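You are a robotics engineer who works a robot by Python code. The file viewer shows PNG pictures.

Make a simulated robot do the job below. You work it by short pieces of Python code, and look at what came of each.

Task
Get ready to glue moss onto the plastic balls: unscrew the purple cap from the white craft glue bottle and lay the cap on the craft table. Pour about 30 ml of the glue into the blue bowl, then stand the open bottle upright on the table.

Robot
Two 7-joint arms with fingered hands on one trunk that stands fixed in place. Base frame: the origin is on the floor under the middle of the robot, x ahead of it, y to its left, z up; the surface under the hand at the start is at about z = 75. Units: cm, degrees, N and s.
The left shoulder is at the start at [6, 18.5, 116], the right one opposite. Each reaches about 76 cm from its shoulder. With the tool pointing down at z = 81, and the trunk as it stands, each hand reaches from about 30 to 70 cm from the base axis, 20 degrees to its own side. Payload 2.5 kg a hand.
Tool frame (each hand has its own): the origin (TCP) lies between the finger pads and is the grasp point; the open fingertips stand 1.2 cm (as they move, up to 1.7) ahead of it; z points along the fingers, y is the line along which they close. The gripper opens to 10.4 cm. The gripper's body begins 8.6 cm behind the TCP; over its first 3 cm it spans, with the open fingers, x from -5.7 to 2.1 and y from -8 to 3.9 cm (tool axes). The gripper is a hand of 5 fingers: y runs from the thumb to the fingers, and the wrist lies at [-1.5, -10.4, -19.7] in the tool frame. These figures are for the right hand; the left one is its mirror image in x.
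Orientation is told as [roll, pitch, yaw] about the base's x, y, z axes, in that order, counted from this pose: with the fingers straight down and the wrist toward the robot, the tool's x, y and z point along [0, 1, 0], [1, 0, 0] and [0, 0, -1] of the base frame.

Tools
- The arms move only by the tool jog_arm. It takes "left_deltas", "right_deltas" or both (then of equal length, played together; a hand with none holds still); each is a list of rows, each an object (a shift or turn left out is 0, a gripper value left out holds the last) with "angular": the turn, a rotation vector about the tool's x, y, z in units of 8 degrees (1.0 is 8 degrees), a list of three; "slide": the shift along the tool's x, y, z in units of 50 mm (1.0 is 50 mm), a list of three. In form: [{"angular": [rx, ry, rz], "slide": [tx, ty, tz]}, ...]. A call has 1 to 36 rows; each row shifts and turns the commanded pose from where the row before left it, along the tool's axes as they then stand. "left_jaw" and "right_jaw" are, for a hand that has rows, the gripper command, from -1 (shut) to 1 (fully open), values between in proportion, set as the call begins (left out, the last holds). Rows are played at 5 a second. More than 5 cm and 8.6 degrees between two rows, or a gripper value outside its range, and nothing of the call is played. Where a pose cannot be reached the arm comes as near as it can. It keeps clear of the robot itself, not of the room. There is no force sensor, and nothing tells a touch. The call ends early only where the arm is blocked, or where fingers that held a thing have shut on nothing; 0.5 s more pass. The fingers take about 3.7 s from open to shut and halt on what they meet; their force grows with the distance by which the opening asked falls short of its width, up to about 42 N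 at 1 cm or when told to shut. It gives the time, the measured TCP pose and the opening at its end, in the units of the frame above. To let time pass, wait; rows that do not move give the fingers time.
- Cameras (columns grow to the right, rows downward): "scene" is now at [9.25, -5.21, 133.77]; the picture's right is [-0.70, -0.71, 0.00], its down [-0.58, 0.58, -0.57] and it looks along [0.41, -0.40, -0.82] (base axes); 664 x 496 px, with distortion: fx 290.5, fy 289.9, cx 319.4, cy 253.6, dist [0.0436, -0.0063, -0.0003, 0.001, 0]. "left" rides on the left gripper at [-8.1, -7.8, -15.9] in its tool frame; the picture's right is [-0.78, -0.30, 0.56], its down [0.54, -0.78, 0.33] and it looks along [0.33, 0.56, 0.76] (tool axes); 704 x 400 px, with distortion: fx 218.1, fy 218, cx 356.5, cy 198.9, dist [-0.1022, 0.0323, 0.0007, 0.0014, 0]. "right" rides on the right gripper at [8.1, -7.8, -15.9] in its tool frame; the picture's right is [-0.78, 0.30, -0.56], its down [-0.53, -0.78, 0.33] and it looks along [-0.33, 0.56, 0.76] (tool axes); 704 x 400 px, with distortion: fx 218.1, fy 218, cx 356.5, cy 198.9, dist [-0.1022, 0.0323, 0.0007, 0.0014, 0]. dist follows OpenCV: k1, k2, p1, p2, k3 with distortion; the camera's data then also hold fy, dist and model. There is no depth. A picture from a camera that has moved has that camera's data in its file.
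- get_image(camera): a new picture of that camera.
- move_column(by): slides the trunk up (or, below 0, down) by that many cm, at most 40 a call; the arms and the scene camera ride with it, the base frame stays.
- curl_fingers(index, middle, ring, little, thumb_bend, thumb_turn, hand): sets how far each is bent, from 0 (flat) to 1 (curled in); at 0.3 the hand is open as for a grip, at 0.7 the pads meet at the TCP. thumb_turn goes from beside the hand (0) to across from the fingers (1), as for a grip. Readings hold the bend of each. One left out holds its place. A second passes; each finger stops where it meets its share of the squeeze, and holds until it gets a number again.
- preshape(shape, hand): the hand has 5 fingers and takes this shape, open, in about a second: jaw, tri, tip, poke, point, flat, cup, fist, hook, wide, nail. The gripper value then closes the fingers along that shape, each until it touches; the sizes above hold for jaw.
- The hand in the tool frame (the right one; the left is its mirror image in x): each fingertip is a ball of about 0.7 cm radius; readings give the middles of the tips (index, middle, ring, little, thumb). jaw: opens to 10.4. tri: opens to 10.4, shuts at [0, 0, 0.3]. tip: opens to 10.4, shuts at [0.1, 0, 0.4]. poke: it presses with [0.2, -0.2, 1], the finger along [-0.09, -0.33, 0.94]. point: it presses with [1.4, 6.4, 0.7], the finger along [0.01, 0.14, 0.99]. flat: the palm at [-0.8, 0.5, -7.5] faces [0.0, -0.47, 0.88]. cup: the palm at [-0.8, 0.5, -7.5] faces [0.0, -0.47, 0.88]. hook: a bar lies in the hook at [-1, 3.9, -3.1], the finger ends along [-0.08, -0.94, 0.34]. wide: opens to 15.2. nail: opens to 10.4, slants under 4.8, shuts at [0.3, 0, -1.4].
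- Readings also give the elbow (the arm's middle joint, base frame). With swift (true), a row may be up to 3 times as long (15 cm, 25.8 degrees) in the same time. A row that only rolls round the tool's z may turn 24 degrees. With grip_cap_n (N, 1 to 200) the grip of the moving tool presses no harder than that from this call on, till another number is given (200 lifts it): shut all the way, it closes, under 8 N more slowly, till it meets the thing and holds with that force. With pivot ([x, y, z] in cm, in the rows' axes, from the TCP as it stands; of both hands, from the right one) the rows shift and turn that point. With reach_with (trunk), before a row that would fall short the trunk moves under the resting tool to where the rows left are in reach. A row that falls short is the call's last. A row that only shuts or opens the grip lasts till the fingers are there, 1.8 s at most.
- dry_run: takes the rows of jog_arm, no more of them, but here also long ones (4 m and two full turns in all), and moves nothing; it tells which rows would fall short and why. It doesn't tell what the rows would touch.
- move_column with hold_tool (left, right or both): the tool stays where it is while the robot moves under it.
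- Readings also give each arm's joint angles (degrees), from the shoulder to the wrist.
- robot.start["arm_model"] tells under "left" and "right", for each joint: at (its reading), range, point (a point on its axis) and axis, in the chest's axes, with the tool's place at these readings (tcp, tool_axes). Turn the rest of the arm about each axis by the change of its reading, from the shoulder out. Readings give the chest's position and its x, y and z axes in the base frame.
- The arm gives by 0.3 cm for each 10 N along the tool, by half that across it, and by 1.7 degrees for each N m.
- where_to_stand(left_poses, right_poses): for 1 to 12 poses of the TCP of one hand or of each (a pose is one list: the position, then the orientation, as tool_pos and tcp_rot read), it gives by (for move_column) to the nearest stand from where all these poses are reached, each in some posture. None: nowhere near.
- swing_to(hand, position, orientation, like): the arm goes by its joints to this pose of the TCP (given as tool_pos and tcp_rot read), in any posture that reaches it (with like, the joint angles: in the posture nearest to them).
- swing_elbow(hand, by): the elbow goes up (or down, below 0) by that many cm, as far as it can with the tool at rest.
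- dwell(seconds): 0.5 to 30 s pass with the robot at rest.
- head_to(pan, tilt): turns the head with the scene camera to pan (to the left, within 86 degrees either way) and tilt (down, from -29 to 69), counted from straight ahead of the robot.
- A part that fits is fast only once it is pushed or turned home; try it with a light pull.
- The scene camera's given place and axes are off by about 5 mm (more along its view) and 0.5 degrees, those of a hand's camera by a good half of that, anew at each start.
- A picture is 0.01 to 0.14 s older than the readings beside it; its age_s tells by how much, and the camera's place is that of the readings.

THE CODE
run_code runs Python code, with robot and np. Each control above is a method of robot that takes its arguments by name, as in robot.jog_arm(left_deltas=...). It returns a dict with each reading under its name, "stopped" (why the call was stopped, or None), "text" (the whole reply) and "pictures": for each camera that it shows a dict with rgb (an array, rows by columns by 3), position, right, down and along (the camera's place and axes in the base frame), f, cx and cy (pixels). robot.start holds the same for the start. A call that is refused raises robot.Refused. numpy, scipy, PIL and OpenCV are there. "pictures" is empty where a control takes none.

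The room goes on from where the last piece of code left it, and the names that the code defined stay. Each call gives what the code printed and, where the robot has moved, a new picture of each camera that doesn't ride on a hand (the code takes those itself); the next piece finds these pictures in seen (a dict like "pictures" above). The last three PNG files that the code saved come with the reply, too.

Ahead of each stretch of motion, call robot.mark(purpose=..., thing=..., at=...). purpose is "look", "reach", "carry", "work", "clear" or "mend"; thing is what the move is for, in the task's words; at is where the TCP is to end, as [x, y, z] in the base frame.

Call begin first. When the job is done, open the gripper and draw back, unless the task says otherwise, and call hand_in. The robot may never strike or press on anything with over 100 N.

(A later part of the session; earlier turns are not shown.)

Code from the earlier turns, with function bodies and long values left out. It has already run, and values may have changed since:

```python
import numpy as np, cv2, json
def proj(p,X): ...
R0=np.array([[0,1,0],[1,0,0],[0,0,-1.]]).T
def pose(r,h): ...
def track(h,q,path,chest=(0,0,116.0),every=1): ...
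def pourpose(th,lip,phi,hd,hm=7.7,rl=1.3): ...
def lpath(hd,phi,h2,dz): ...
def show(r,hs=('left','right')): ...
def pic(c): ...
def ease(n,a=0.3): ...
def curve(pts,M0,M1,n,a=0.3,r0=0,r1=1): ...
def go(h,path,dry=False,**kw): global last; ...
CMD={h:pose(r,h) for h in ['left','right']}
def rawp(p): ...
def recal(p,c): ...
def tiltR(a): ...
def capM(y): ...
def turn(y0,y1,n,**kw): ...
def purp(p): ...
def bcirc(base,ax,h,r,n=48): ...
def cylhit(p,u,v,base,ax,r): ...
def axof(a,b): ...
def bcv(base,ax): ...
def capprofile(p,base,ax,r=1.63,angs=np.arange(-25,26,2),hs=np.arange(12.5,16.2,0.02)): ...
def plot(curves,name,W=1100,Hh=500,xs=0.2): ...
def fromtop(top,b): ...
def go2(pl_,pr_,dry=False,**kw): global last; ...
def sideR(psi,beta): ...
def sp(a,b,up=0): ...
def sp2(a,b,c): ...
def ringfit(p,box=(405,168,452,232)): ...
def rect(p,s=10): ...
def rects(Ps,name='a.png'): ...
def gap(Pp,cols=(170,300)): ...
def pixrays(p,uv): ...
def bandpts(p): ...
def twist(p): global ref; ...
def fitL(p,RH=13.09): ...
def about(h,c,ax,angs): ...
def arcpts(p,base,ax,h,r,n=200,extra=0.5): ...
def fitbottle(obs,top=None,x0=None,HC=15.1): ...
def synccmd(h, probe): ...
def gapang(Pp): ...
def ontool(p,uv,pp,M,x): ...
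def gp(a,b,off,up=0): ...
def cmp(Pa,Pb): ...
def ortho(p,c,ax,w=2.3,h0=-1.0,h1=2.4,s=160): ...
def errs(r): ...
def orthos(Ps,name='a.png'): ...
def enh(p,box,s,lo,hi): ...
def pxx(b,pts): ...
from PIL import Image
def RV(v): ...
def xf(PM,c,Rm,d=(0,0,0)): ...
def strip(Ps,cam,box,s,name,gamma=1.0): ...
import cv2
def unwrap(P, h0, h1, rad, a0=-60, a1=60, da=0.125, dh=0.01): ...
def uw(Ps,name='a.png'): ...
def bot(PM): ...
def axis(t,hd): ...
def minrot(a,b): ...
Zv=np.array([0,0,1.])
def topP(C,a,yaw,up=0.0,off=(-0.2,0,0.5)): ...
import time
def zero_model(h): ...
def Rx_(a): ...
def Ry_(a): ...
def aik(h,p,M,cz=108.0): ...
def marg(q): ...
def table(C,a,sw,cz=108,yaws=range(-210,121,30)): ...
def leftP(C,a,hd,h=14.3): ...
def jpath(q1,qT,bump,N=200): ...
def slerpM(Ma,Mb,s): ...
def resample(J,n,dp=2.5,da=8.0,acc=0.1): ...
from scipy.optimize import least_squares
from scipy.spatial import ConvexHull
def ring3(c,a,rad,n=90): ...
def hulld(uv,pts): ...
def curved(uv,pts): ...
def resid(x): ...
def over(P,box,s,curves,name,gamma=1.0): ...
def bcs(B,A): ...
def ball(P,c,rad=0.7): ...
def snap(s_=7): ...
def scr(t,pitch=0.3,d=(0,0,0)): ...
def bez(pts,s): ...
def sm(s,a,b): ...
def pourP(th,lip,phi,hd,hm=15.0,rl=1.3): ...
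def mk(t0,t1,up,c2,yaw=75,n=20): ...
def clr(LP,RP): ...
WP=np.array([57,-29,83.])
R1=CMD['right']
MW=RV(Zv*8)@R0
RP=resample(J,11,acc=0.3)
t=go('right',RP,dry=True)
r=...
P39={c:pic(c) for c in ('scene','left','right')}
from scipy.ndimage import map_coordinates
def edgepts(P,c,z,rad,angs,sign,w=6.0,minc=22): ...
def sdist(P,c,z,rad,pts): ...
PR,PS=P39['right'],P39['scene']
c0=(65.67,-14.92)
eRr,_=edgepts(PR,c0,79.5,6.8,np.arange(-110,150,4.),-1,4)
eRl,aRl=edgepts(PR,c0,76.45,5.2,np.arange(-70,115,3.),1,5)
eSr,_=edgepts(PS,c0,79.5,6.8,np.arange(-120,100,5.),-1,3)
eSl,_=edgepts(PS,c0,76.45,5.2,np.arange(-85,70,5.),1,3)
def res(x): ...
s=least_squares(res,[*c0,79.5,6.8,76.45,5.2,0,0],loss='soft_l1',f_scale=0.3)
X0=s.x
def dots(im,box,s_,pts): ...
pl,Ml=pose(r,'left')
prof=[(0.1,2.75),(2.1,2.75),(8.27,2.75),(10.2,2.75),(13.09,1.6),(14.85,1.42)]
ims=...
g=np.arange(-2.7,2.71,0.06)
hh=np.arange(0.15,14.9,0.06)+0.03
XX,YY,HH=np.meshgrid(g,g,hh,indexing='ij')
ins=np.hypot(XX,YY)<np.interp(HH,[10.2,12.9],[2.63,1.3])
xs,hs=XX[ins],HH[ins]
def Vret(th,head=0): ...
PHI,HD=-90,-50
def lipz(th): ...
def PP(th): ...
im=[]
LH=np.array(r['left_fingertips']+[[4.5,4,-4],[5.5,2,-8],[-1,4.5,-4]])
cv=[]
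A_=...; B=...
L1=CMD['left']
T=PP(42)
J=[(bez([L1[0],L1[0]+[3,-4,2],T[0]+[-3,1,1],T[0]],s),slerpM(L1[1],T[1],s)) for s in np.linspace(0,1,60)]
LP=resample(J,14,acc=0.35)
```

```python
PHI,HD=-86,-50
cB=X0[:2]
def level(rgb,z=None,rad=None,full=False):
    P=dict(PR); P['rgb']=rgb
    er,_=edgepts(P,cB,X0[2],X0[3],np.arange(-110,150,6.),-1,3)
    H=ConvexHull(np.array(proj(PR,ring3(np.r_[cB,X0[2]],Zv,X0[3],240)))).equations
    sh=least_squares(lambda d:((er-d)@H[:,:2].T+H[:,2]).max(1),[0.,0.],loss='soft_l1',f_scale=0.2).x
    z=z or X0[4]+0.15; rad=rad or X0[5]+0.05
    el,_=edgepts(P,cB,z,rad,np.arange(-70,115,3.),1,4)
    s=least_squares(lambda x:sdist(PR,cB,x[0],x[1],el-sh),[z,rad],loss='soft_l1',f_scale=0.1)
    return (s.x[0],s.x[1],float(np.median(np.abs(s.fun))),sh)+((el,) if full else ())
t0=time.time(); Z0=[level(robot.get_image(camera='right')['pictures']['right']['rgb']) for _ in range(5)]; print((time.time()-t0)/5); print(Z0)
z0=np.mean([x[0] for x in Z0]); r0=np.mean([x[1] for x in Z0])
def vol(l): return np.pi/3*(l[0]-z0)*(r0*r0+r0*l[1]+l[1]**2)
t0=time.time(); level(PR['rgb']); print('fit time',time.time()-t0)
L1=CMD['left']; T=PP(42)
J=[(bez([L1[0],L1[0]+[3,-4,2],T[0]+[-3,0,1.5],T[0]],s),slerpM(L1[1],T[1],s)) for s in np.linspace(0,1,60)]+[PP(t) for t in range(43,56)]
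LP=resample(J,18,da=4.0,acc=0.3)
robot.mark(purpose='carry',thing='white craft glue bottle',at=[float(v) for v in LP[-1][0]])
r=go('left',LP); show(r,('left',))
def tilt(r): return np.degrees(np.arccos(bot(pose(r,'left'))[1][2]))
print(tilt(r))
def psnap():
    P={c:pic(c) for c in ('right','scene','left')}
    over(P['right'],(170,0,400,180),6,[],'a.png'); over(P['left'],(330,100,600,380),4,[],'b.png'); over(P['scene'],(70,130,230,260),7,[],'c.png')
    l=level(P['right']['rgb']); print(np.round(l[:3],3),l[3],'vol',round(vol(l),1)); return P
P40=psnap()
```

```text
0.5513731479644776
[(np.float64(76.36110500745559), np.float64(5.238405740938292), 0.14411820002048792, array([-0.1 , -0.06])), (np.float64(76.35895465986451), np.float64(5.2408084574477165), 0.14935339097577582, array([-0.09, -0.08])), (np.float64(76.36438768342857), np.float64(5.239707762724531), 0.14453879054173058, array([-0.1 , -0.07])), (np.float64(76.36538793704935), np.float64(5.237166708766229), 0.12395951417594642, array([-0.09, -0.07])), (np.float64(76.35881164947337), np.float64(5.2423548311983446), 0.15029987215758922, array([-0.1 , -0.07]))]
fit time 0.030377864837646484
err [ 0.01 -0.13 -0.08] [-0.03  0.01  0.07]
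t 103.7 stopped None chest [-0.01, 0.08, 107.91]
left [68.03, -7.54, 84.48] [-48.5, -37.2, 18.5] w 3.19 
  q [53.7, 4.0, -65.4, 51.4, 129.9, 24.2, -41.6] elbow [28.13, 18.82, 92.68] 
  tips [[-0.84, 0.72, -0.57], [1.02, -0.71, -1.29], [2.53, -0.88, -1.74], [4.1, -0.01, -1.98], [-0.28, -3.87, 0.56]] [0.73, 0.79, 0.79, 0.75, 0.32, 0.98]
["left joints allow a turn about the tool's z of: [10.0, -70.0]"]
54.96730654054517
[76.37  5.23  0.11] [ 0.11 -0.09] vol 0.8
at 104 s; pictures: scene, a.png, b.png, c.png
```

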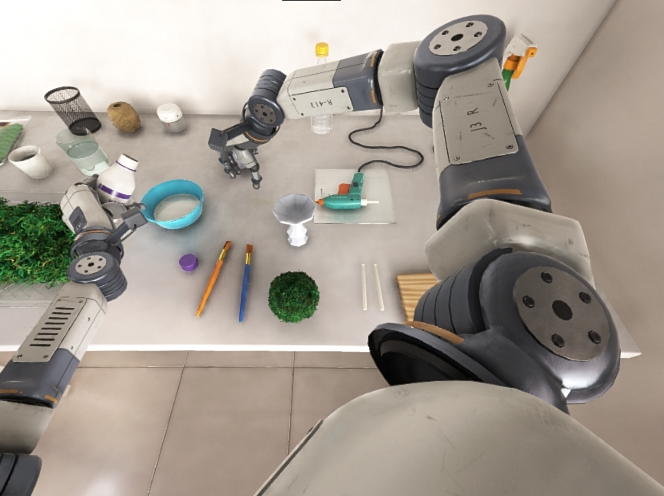

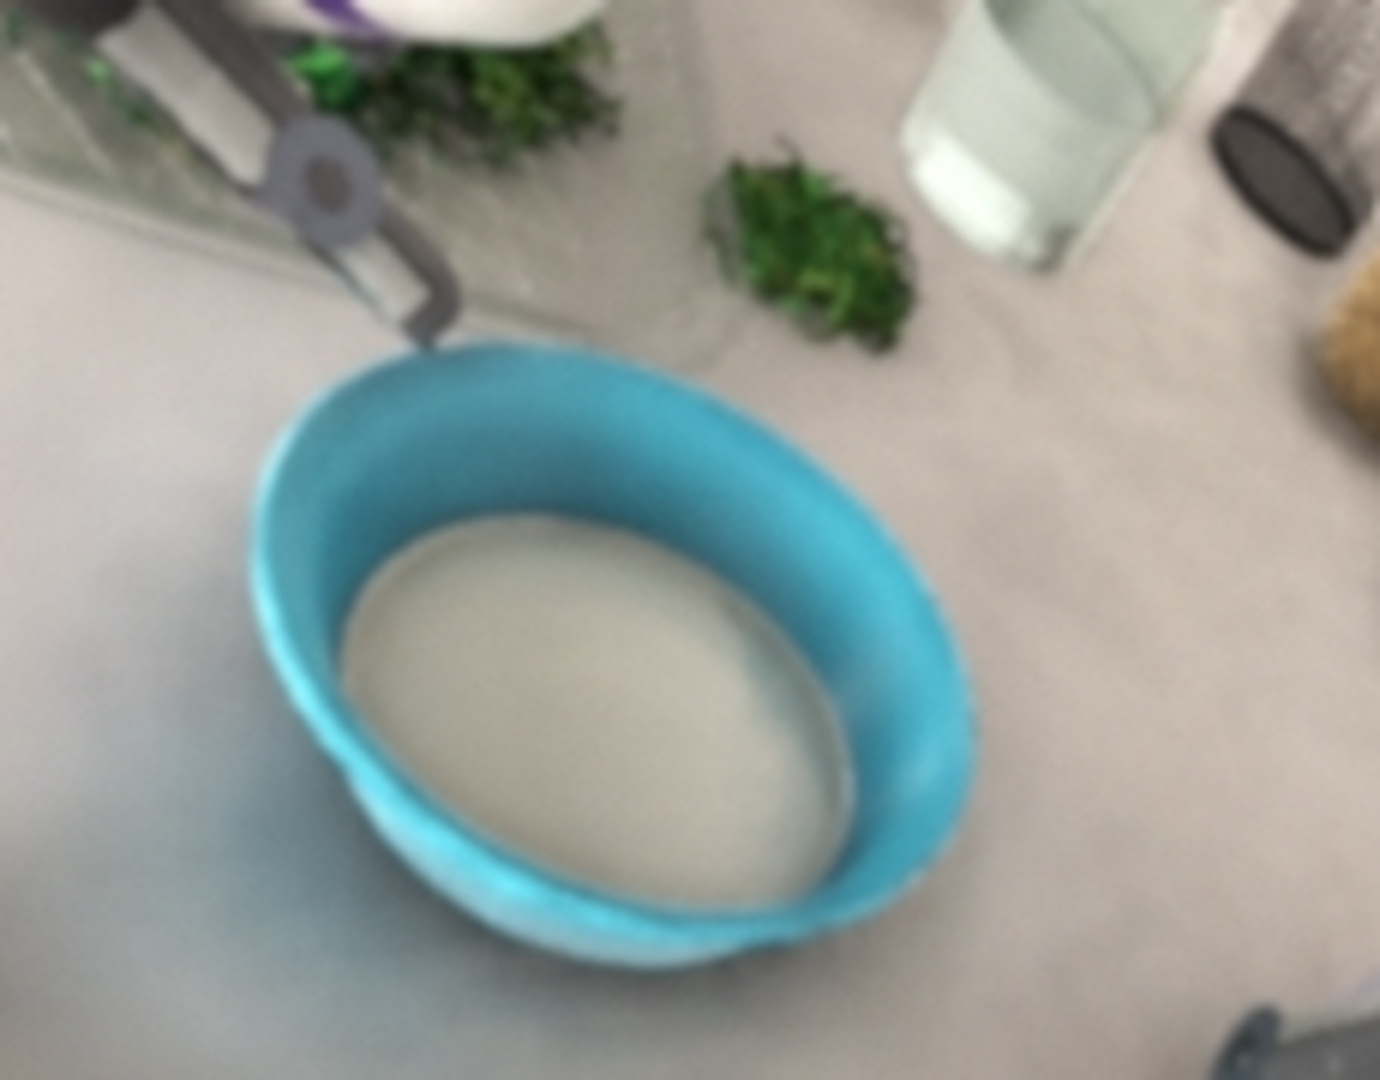

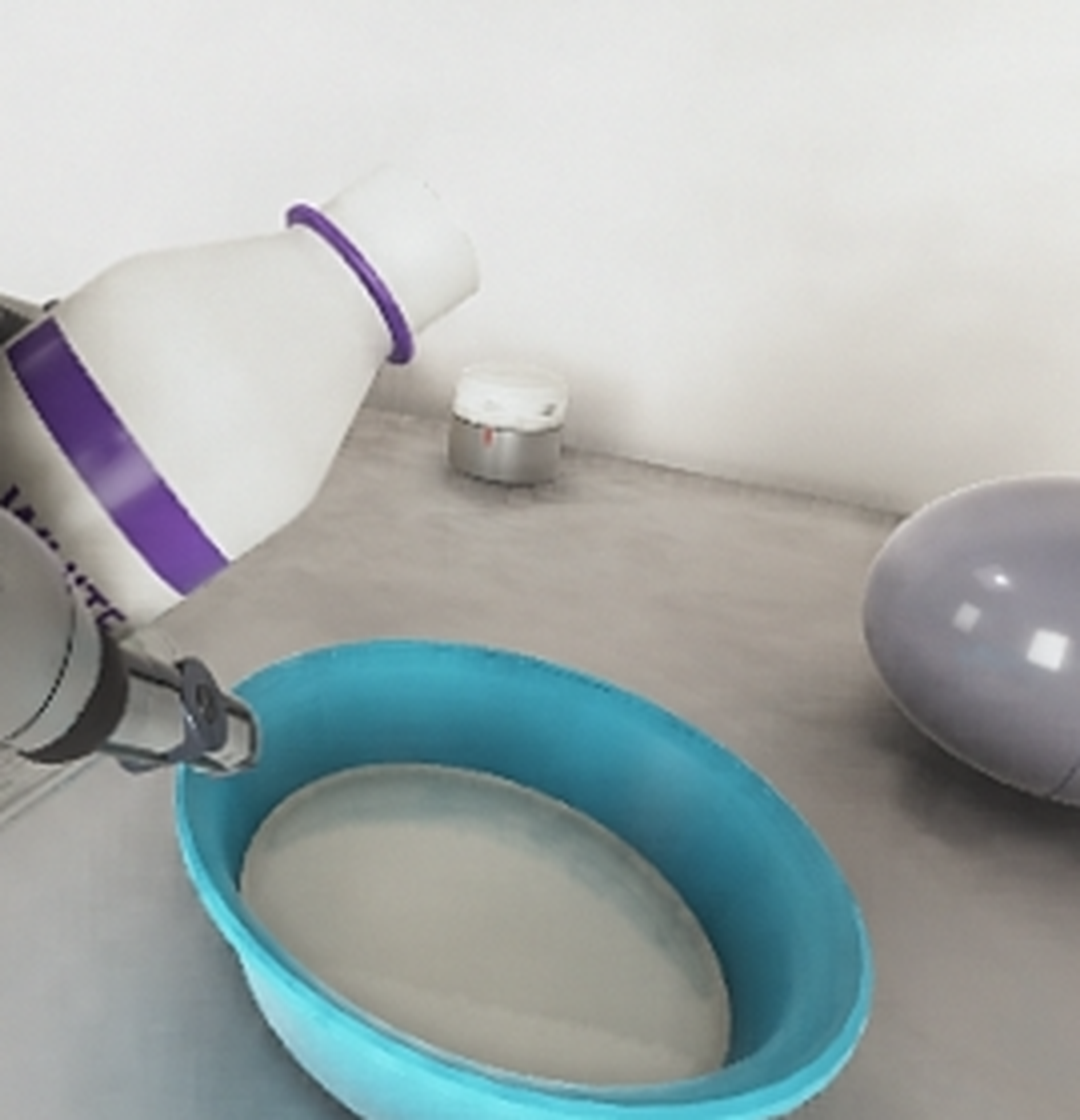

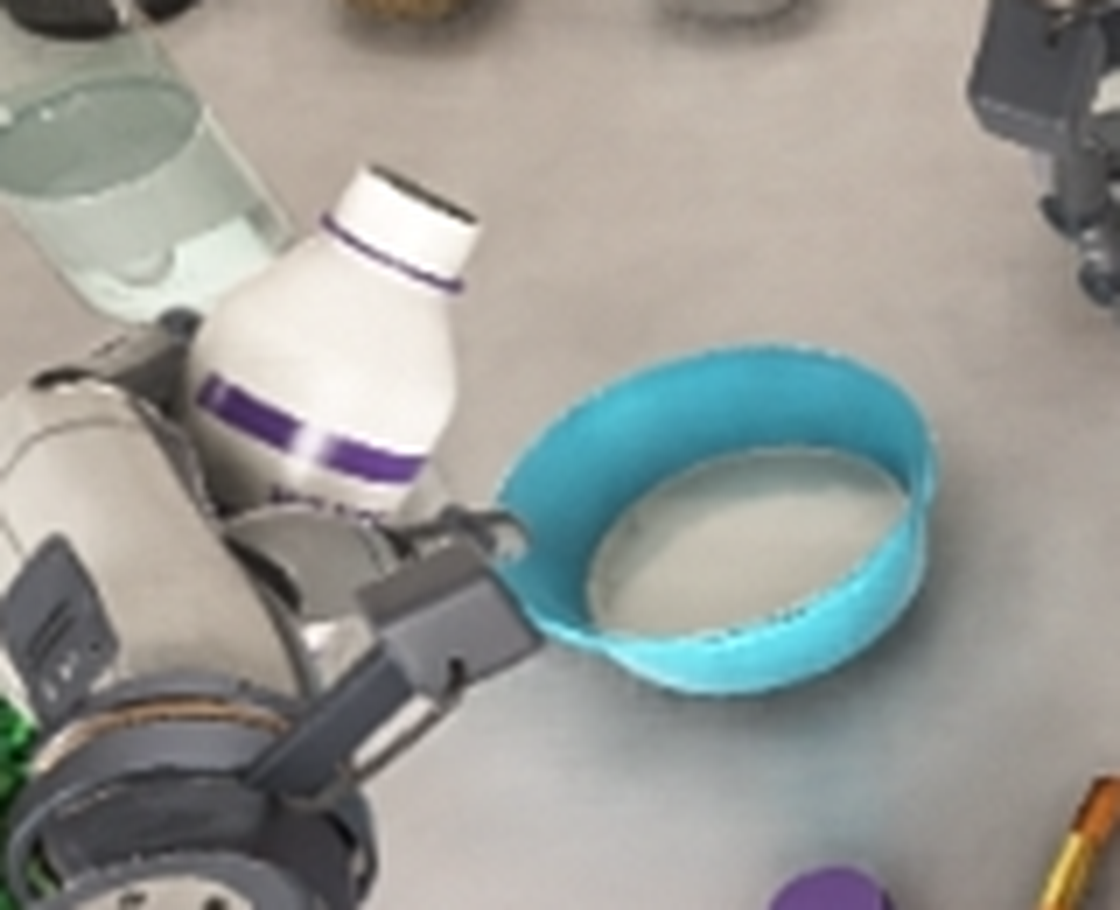

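```python
from scipy.ndimage import median_filter
print(go('left',[PP(t) for t in range(58,116,3)],dry=True))
def stream(P):
    t=np.radians(np.arange(-75,25,0.5)); o=[]
    for z,rr in ((77.7,5.55),(78.1,5.7),(78.5,5.9)):
        uv=np.array(proj(P,np.stack([cB[0]+rr*np.cos(t),cB[1]+rr*np.sin(t),np.full(len(t),z)],1)))
        v=map_coordinates(P['rgb'][...,0].astype(float),[uv[:,1],uv[:,0]],order=1); o.append((v-median_filter(v,61,mode='nearest')).max())
    return float(np.median(o))
print('stream0',stream(P40['left']))
TH=55; LOG=[]; FR=[]
def tip(th,rate=1.5):
    global TH,r
    n=max(2,int(np.ceil(abs(th-TH)/rate)))
    r=go('left',[PP(TH+(th-TH)*(k+1)/n) for k in range(n)]); TH=th
def meas():
    g=robot.get_image(camera='right'); rgb=g['pictures']['right']['rgb']
    zz=LOG[-1][3]+0.03 if LOG else None; rr=LOG[-1][4] if LOG else None
    l=level(rgb,zz,rr); Pl=pic('left'); st=stream(Pl)
    LOG.append((g.get('t',r['t']),tilt(r),vol(l),l[0],l[1],l[2],st)); FR.append((rgb,Pl)); print(np.round(LOG[-1],3).tolist()); return vol(l),st
robot.mark(purpose='work',thing='glue into the blue bowl',at=[float(v) for v in PP(80)[0]])
for th in (66,71,74,76.5,78.5,80.5):
    tip(th); v,st=meas()
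    if v>2.5 or st>20 or r['stopped']: break
P41=psnap()
```

```text
max step 0.4469176548272041 3.00000000000003
every row is in reach
left fingertips at the last pose, as now bent (base frame): [[67.9, -5.9, 87.7], [66.8, -3.9, 88.3], [66.7, -2.5, 89.0], [67.6, -1.4, 90.3], [65.1, -3.5, 84.8]]
stream0 1.613621601881384
err [-0.01 -0.03  0.04] [0.12 0.09 0.05]
[105.7, 66.128, 0.226, 76.364, 5.234, 0.131, 1.831]
err [ 0.   -0.    0.01] [-0.24  0.28  0.06]
[106.9, 70.776, -0.05, 76.361, 5.237, 0.124, 2.002]
err [-0.09 -0.12 -0.01] [ 0.03 -0.07  0.03]
[107.6, 74.025, 0.322, 76.365, 5.235, 0.122, 2.289]
err [0.07 0.27 0.04] [-0.39  0.04  0.05]
[108.3, 76.113, 0.061, 76.362, 5.238, 0.125, 2.092]
err [-0.07 -0.    0.01] [-0.07  0.03  0.15]
[109.1, 78.435, 0.23, 76.364, 5.235, 0.115, 2.348]
err [-0.05 -0.09  0.06] [0.19 0.14 0.09]
[109.8, 80.702, -2.573, 76.332, 5.246, 0.128, 1.759]
[76.37  5.23  0.11] [ 0.21 -0.12] vol 0.8
at 110 s; pictures: scene, a.png, b.png, c.png
```

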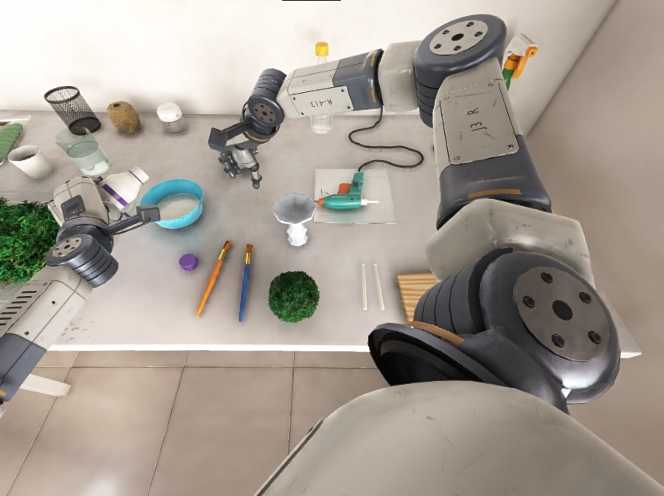

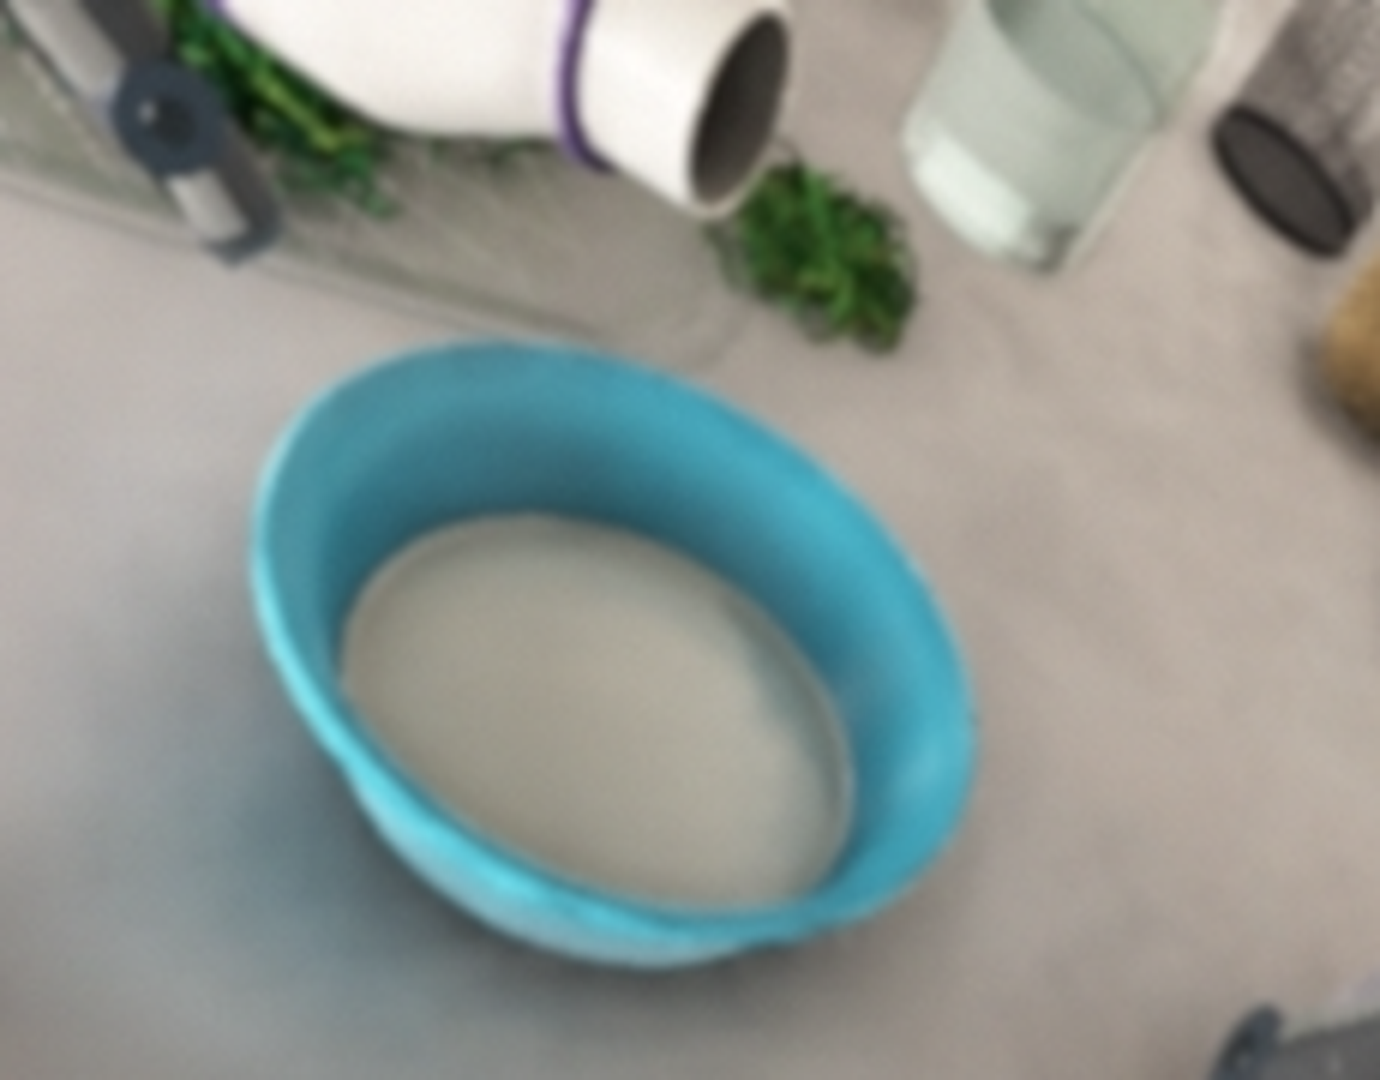

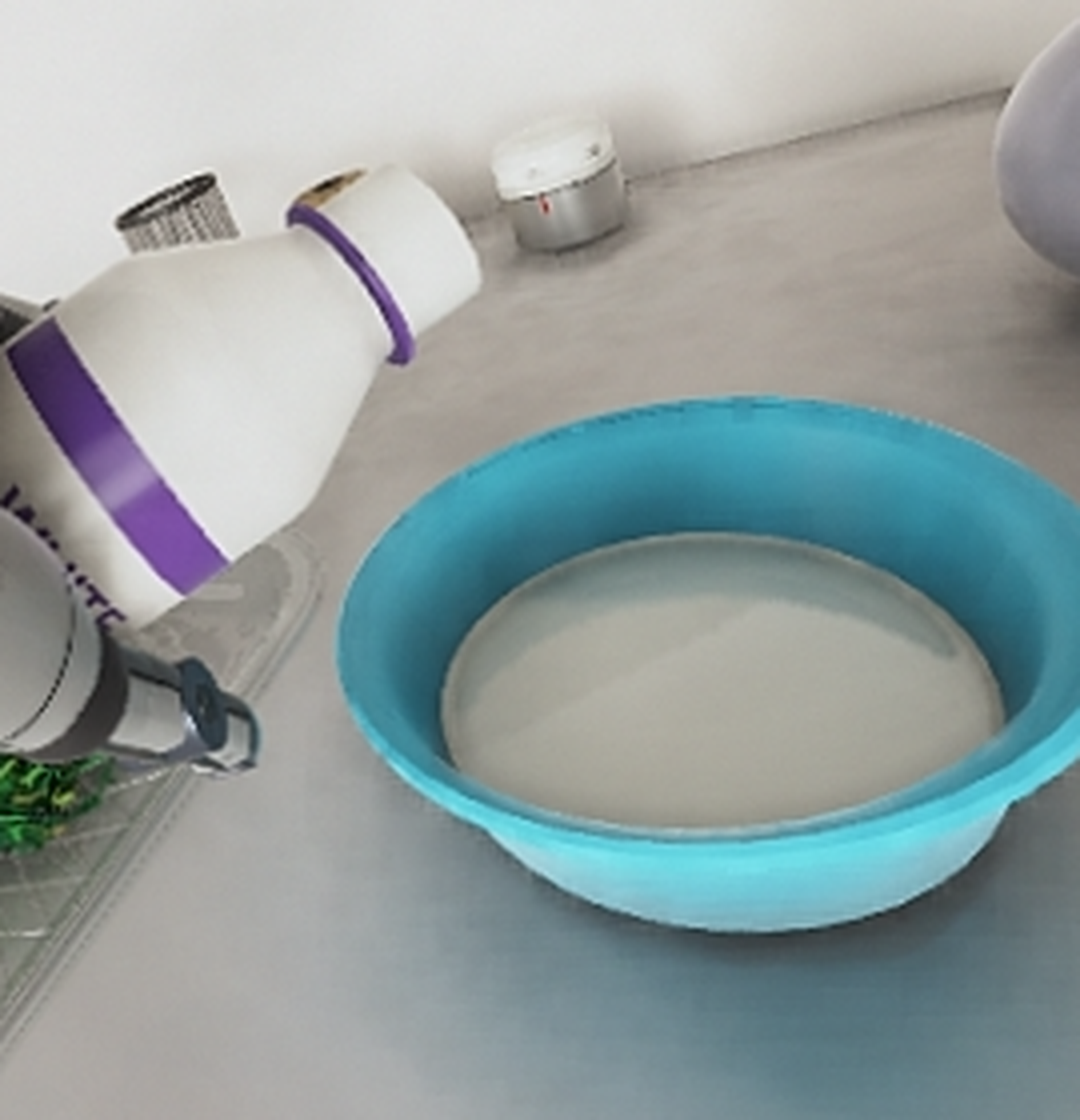

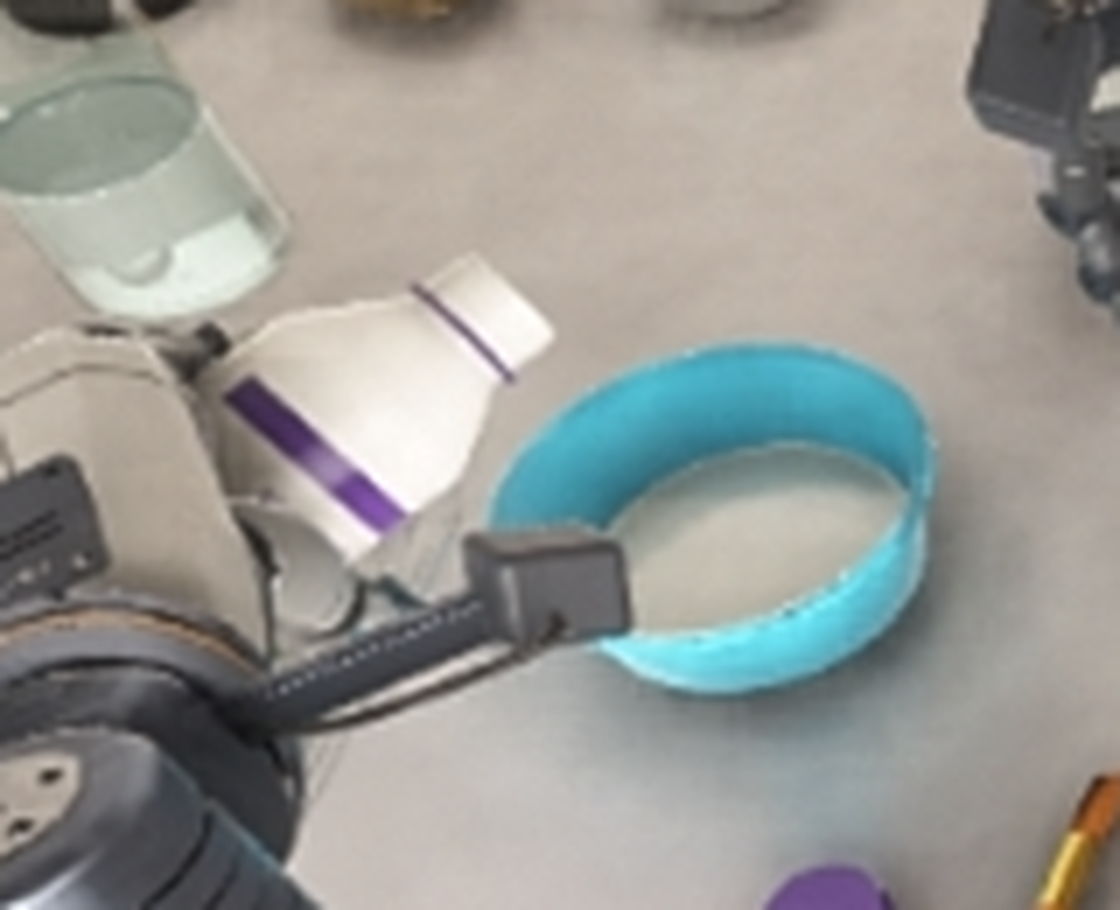

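```python
for th in (82.5,84.5,86.5,88.5,90.5):
    tip(th); v,st=meas()
    if v>3.5 or st>12 or r['stopped']: break
P42=psnap(); show(r,('left',))
```

```text
err [-0.12  0.05 -0.08] [0.07 0.   0.3 ]
[112.9, 82.567, 0.509, 76.368, 5.237, 0.142, 2.779]
err [-0.11 -0.09  0.06] [-0.11  0.12 -0.06]
[113.7, 84.401, 1.622, 76.381, 5.222, 0.148, 2.822]
err [-0.08 -0.1   0.04] [-0.06 -0.03 -0.14]
[114.7, 86.442, 1.656, 76.381, 5.228, 0.133, 5.272]
err [ 0.01 -0.06 -0.1 ] [-0.18  0.19  0.08]
[115.7, 88.338, -3.738, 76.318, 5.163, 0.112, 4.483]
err [0.08 0.06 0.1 ] [0.1  0.2  0.09]
[116.5, 90.616, 1.233, 76.376, 5.159, 0.092, 158.686]
[76.36  5.16  0.12] [0.05 0.25] vol -0.5
t 116.5 stopped None chest [-0.06, 0.09, 108.05]
left [67.92, -4.77, 83.82] [-3.3, -37.2, -9.8] w 3.21 
  q [49.0, -1.5, -44.2, 58.5, 164.2, 34.0, -128.2] elbow [27.16, 16.34, 91.32] 
  tips [[-0.84, 0.72, -0.57], [1.02, -0.71, -1.29], [2.53, -0.88, -1.74], [4.1, -0.01, -1.98], [-0.28, -3.87, 0.56]] [0.73, 0.79, 0.79, 0.75, 0.32, 0.98]
["left joints allow a turn about the tool's z of: [0.0, -30.0]"]
at 117 s; pictures: scene, a.png, b.png, c.png
```

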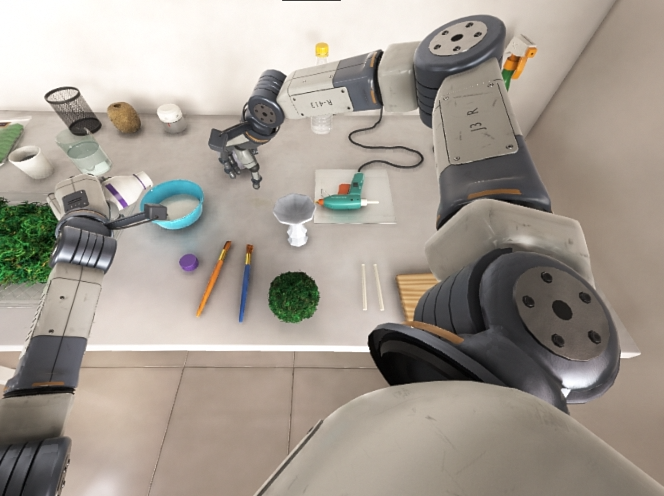

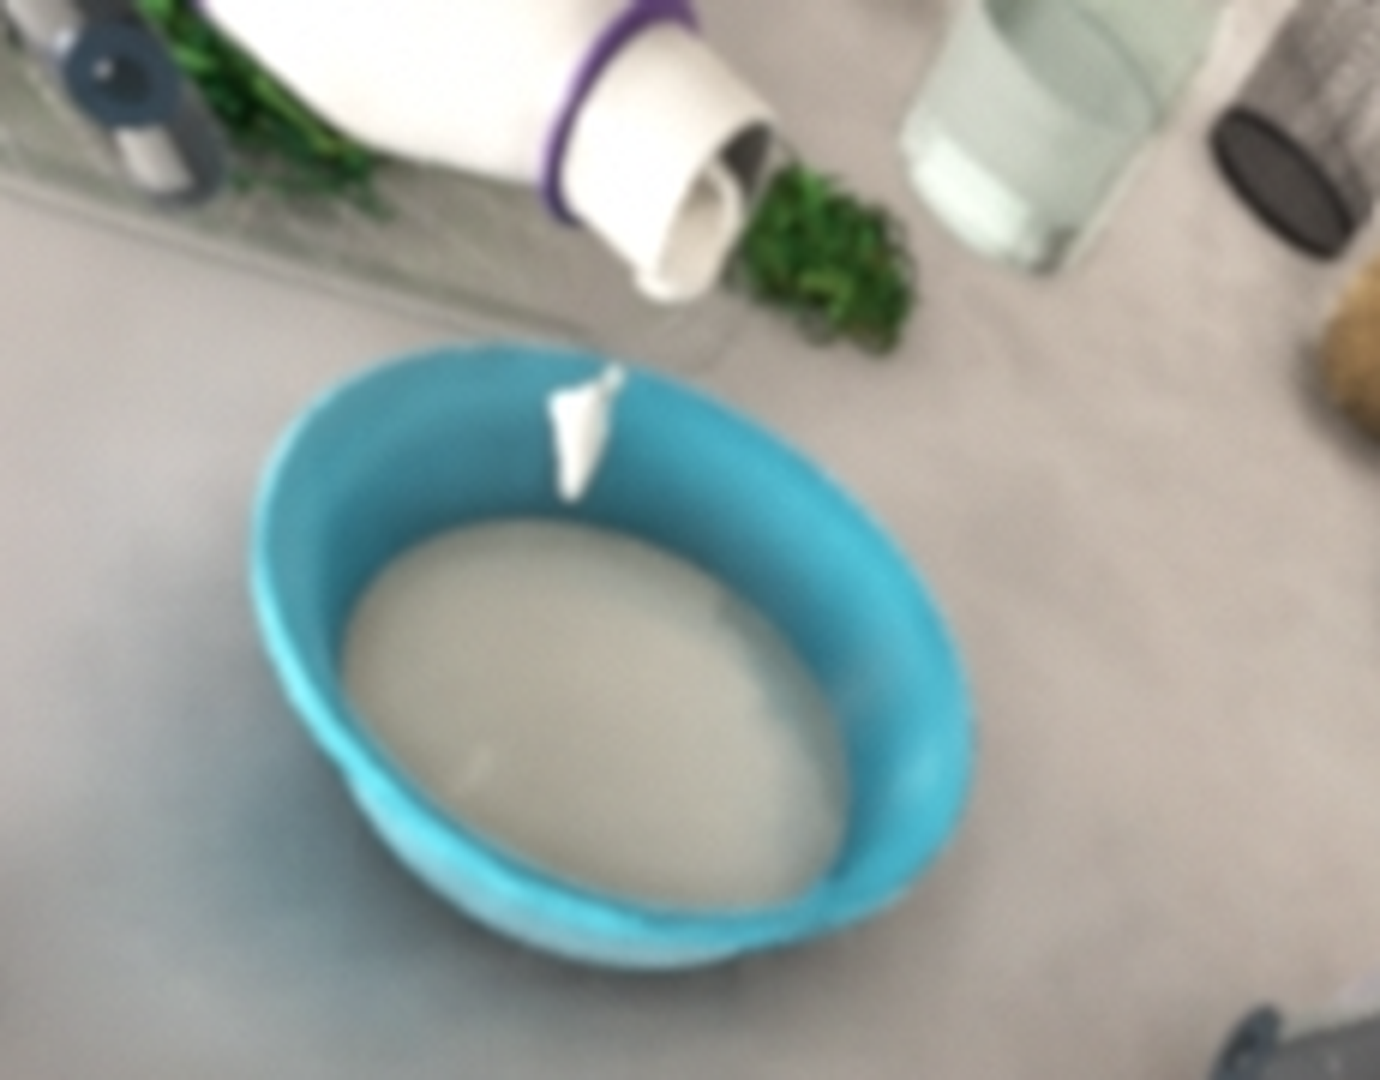

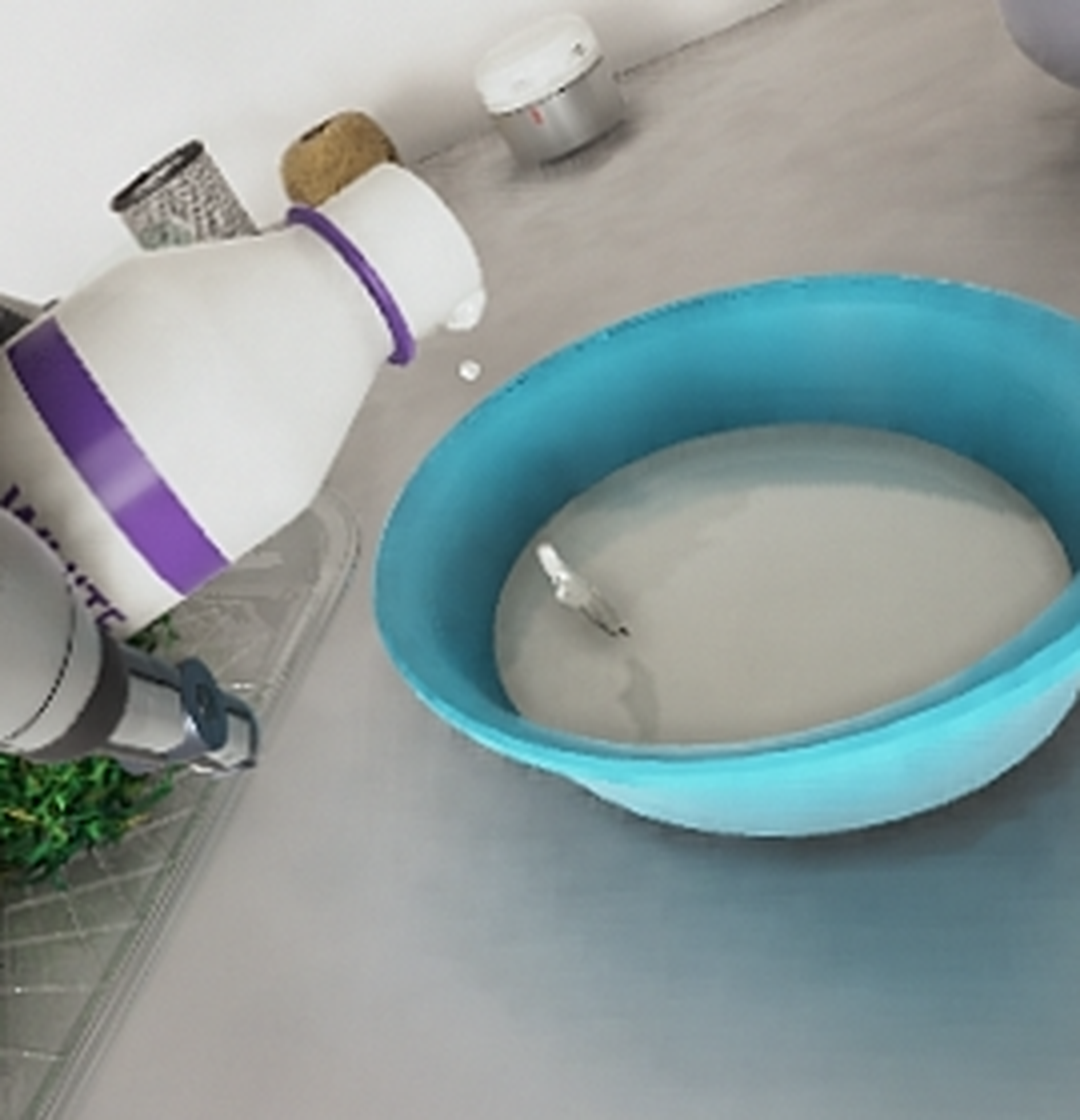

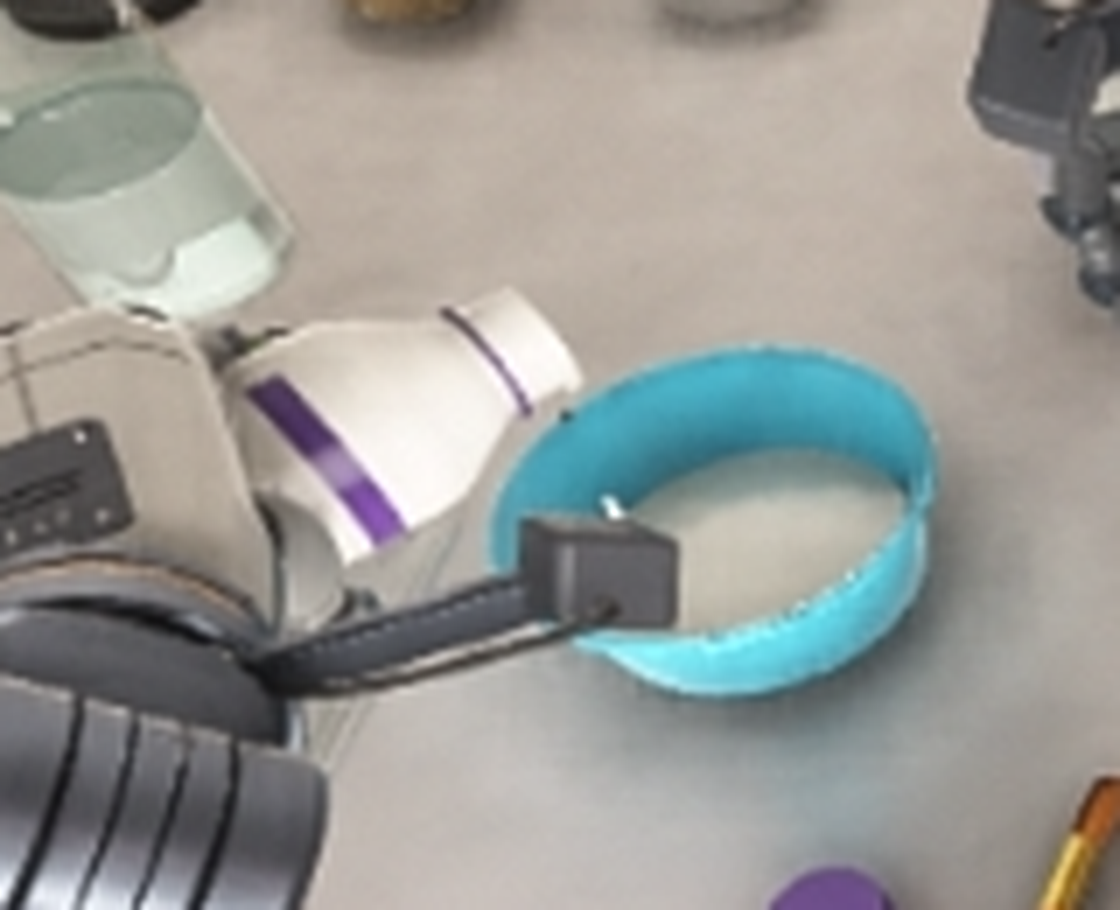

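```python
zb,rb_=76.312,5.16
H=[]
def m2():
    g=robot.get_image(camera='right'); rgb=g['pictures']['right']['rgb']
    l=level(rgb,(H[-1][3] if H else 76.42)+0.03,H[-1][4] if H else 5.18)
    v=np.pi*(l[0]-zb)*((l[1]+rb_)/2+0.04)**2
    H.append((g.get('t',r['t']),TH,v,l[0],l[1],l[2])); FR.append((rgb,None)); print(np.round(H[-1],3).tolist()); return v
try:
    for it in range(40):
        v=m2()
        hh_=np.array(H[-4:]); rate=np.polyfit(hh_[:,0],hh_[:,2],1)[0] if len(H)>=3 else 4.5
        if v+max(rate,0)*0.9>=28: break
        if rate<3.0 and len(H)>=3 and TH<104:
            TH+=0.6; r=go('left',[PP(TH)])
        else: r=robot.dwell(seconds=0.5)
finally:
    tip(78,rate=4.5)
m2(); r=robot.dwell(seconds=1.0); m2()
P43=psnap()
```

```text
[116.5, 90.5, 12.043, 76.452, 5.215, 0.115]
[119.4, 90.5, 12.802, 76.461, 5.224, 0.105]
[120.0, 90.5, 17.298, 76.513, 5.22, 0.115]
err [0.08 0.08 0.01] [0.15 0.14 0.07]
[120.4, 91.1, 17.344, 76.514, 5.228, 0.115]
err [ 0.   -0.   -0.04] [0.12 0.1  0.09]
[121.1, 91.7, 19.499, 76.539, 5.227, 0.082]
[121.6, 91.7, 22.606, 76.574, 5.232, 0.069]
[122.2, 91.7, 24.793, 76.6, 5.234, 0.081]
err [-0.09 -0.04  0.1 ] [-0.03  0.16 -0.13]
[123.4, 78.0, 26.658, 76.62, 5.253, 0.097]
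[124.5, 78.0, 27.998, 76.636, 5.248, 0.088]
[76.63  5.25  0.12] [ 0.1  -0.01] vol 23.4
at 125 s; pictures: scene, a.png, b.png, c.png
```

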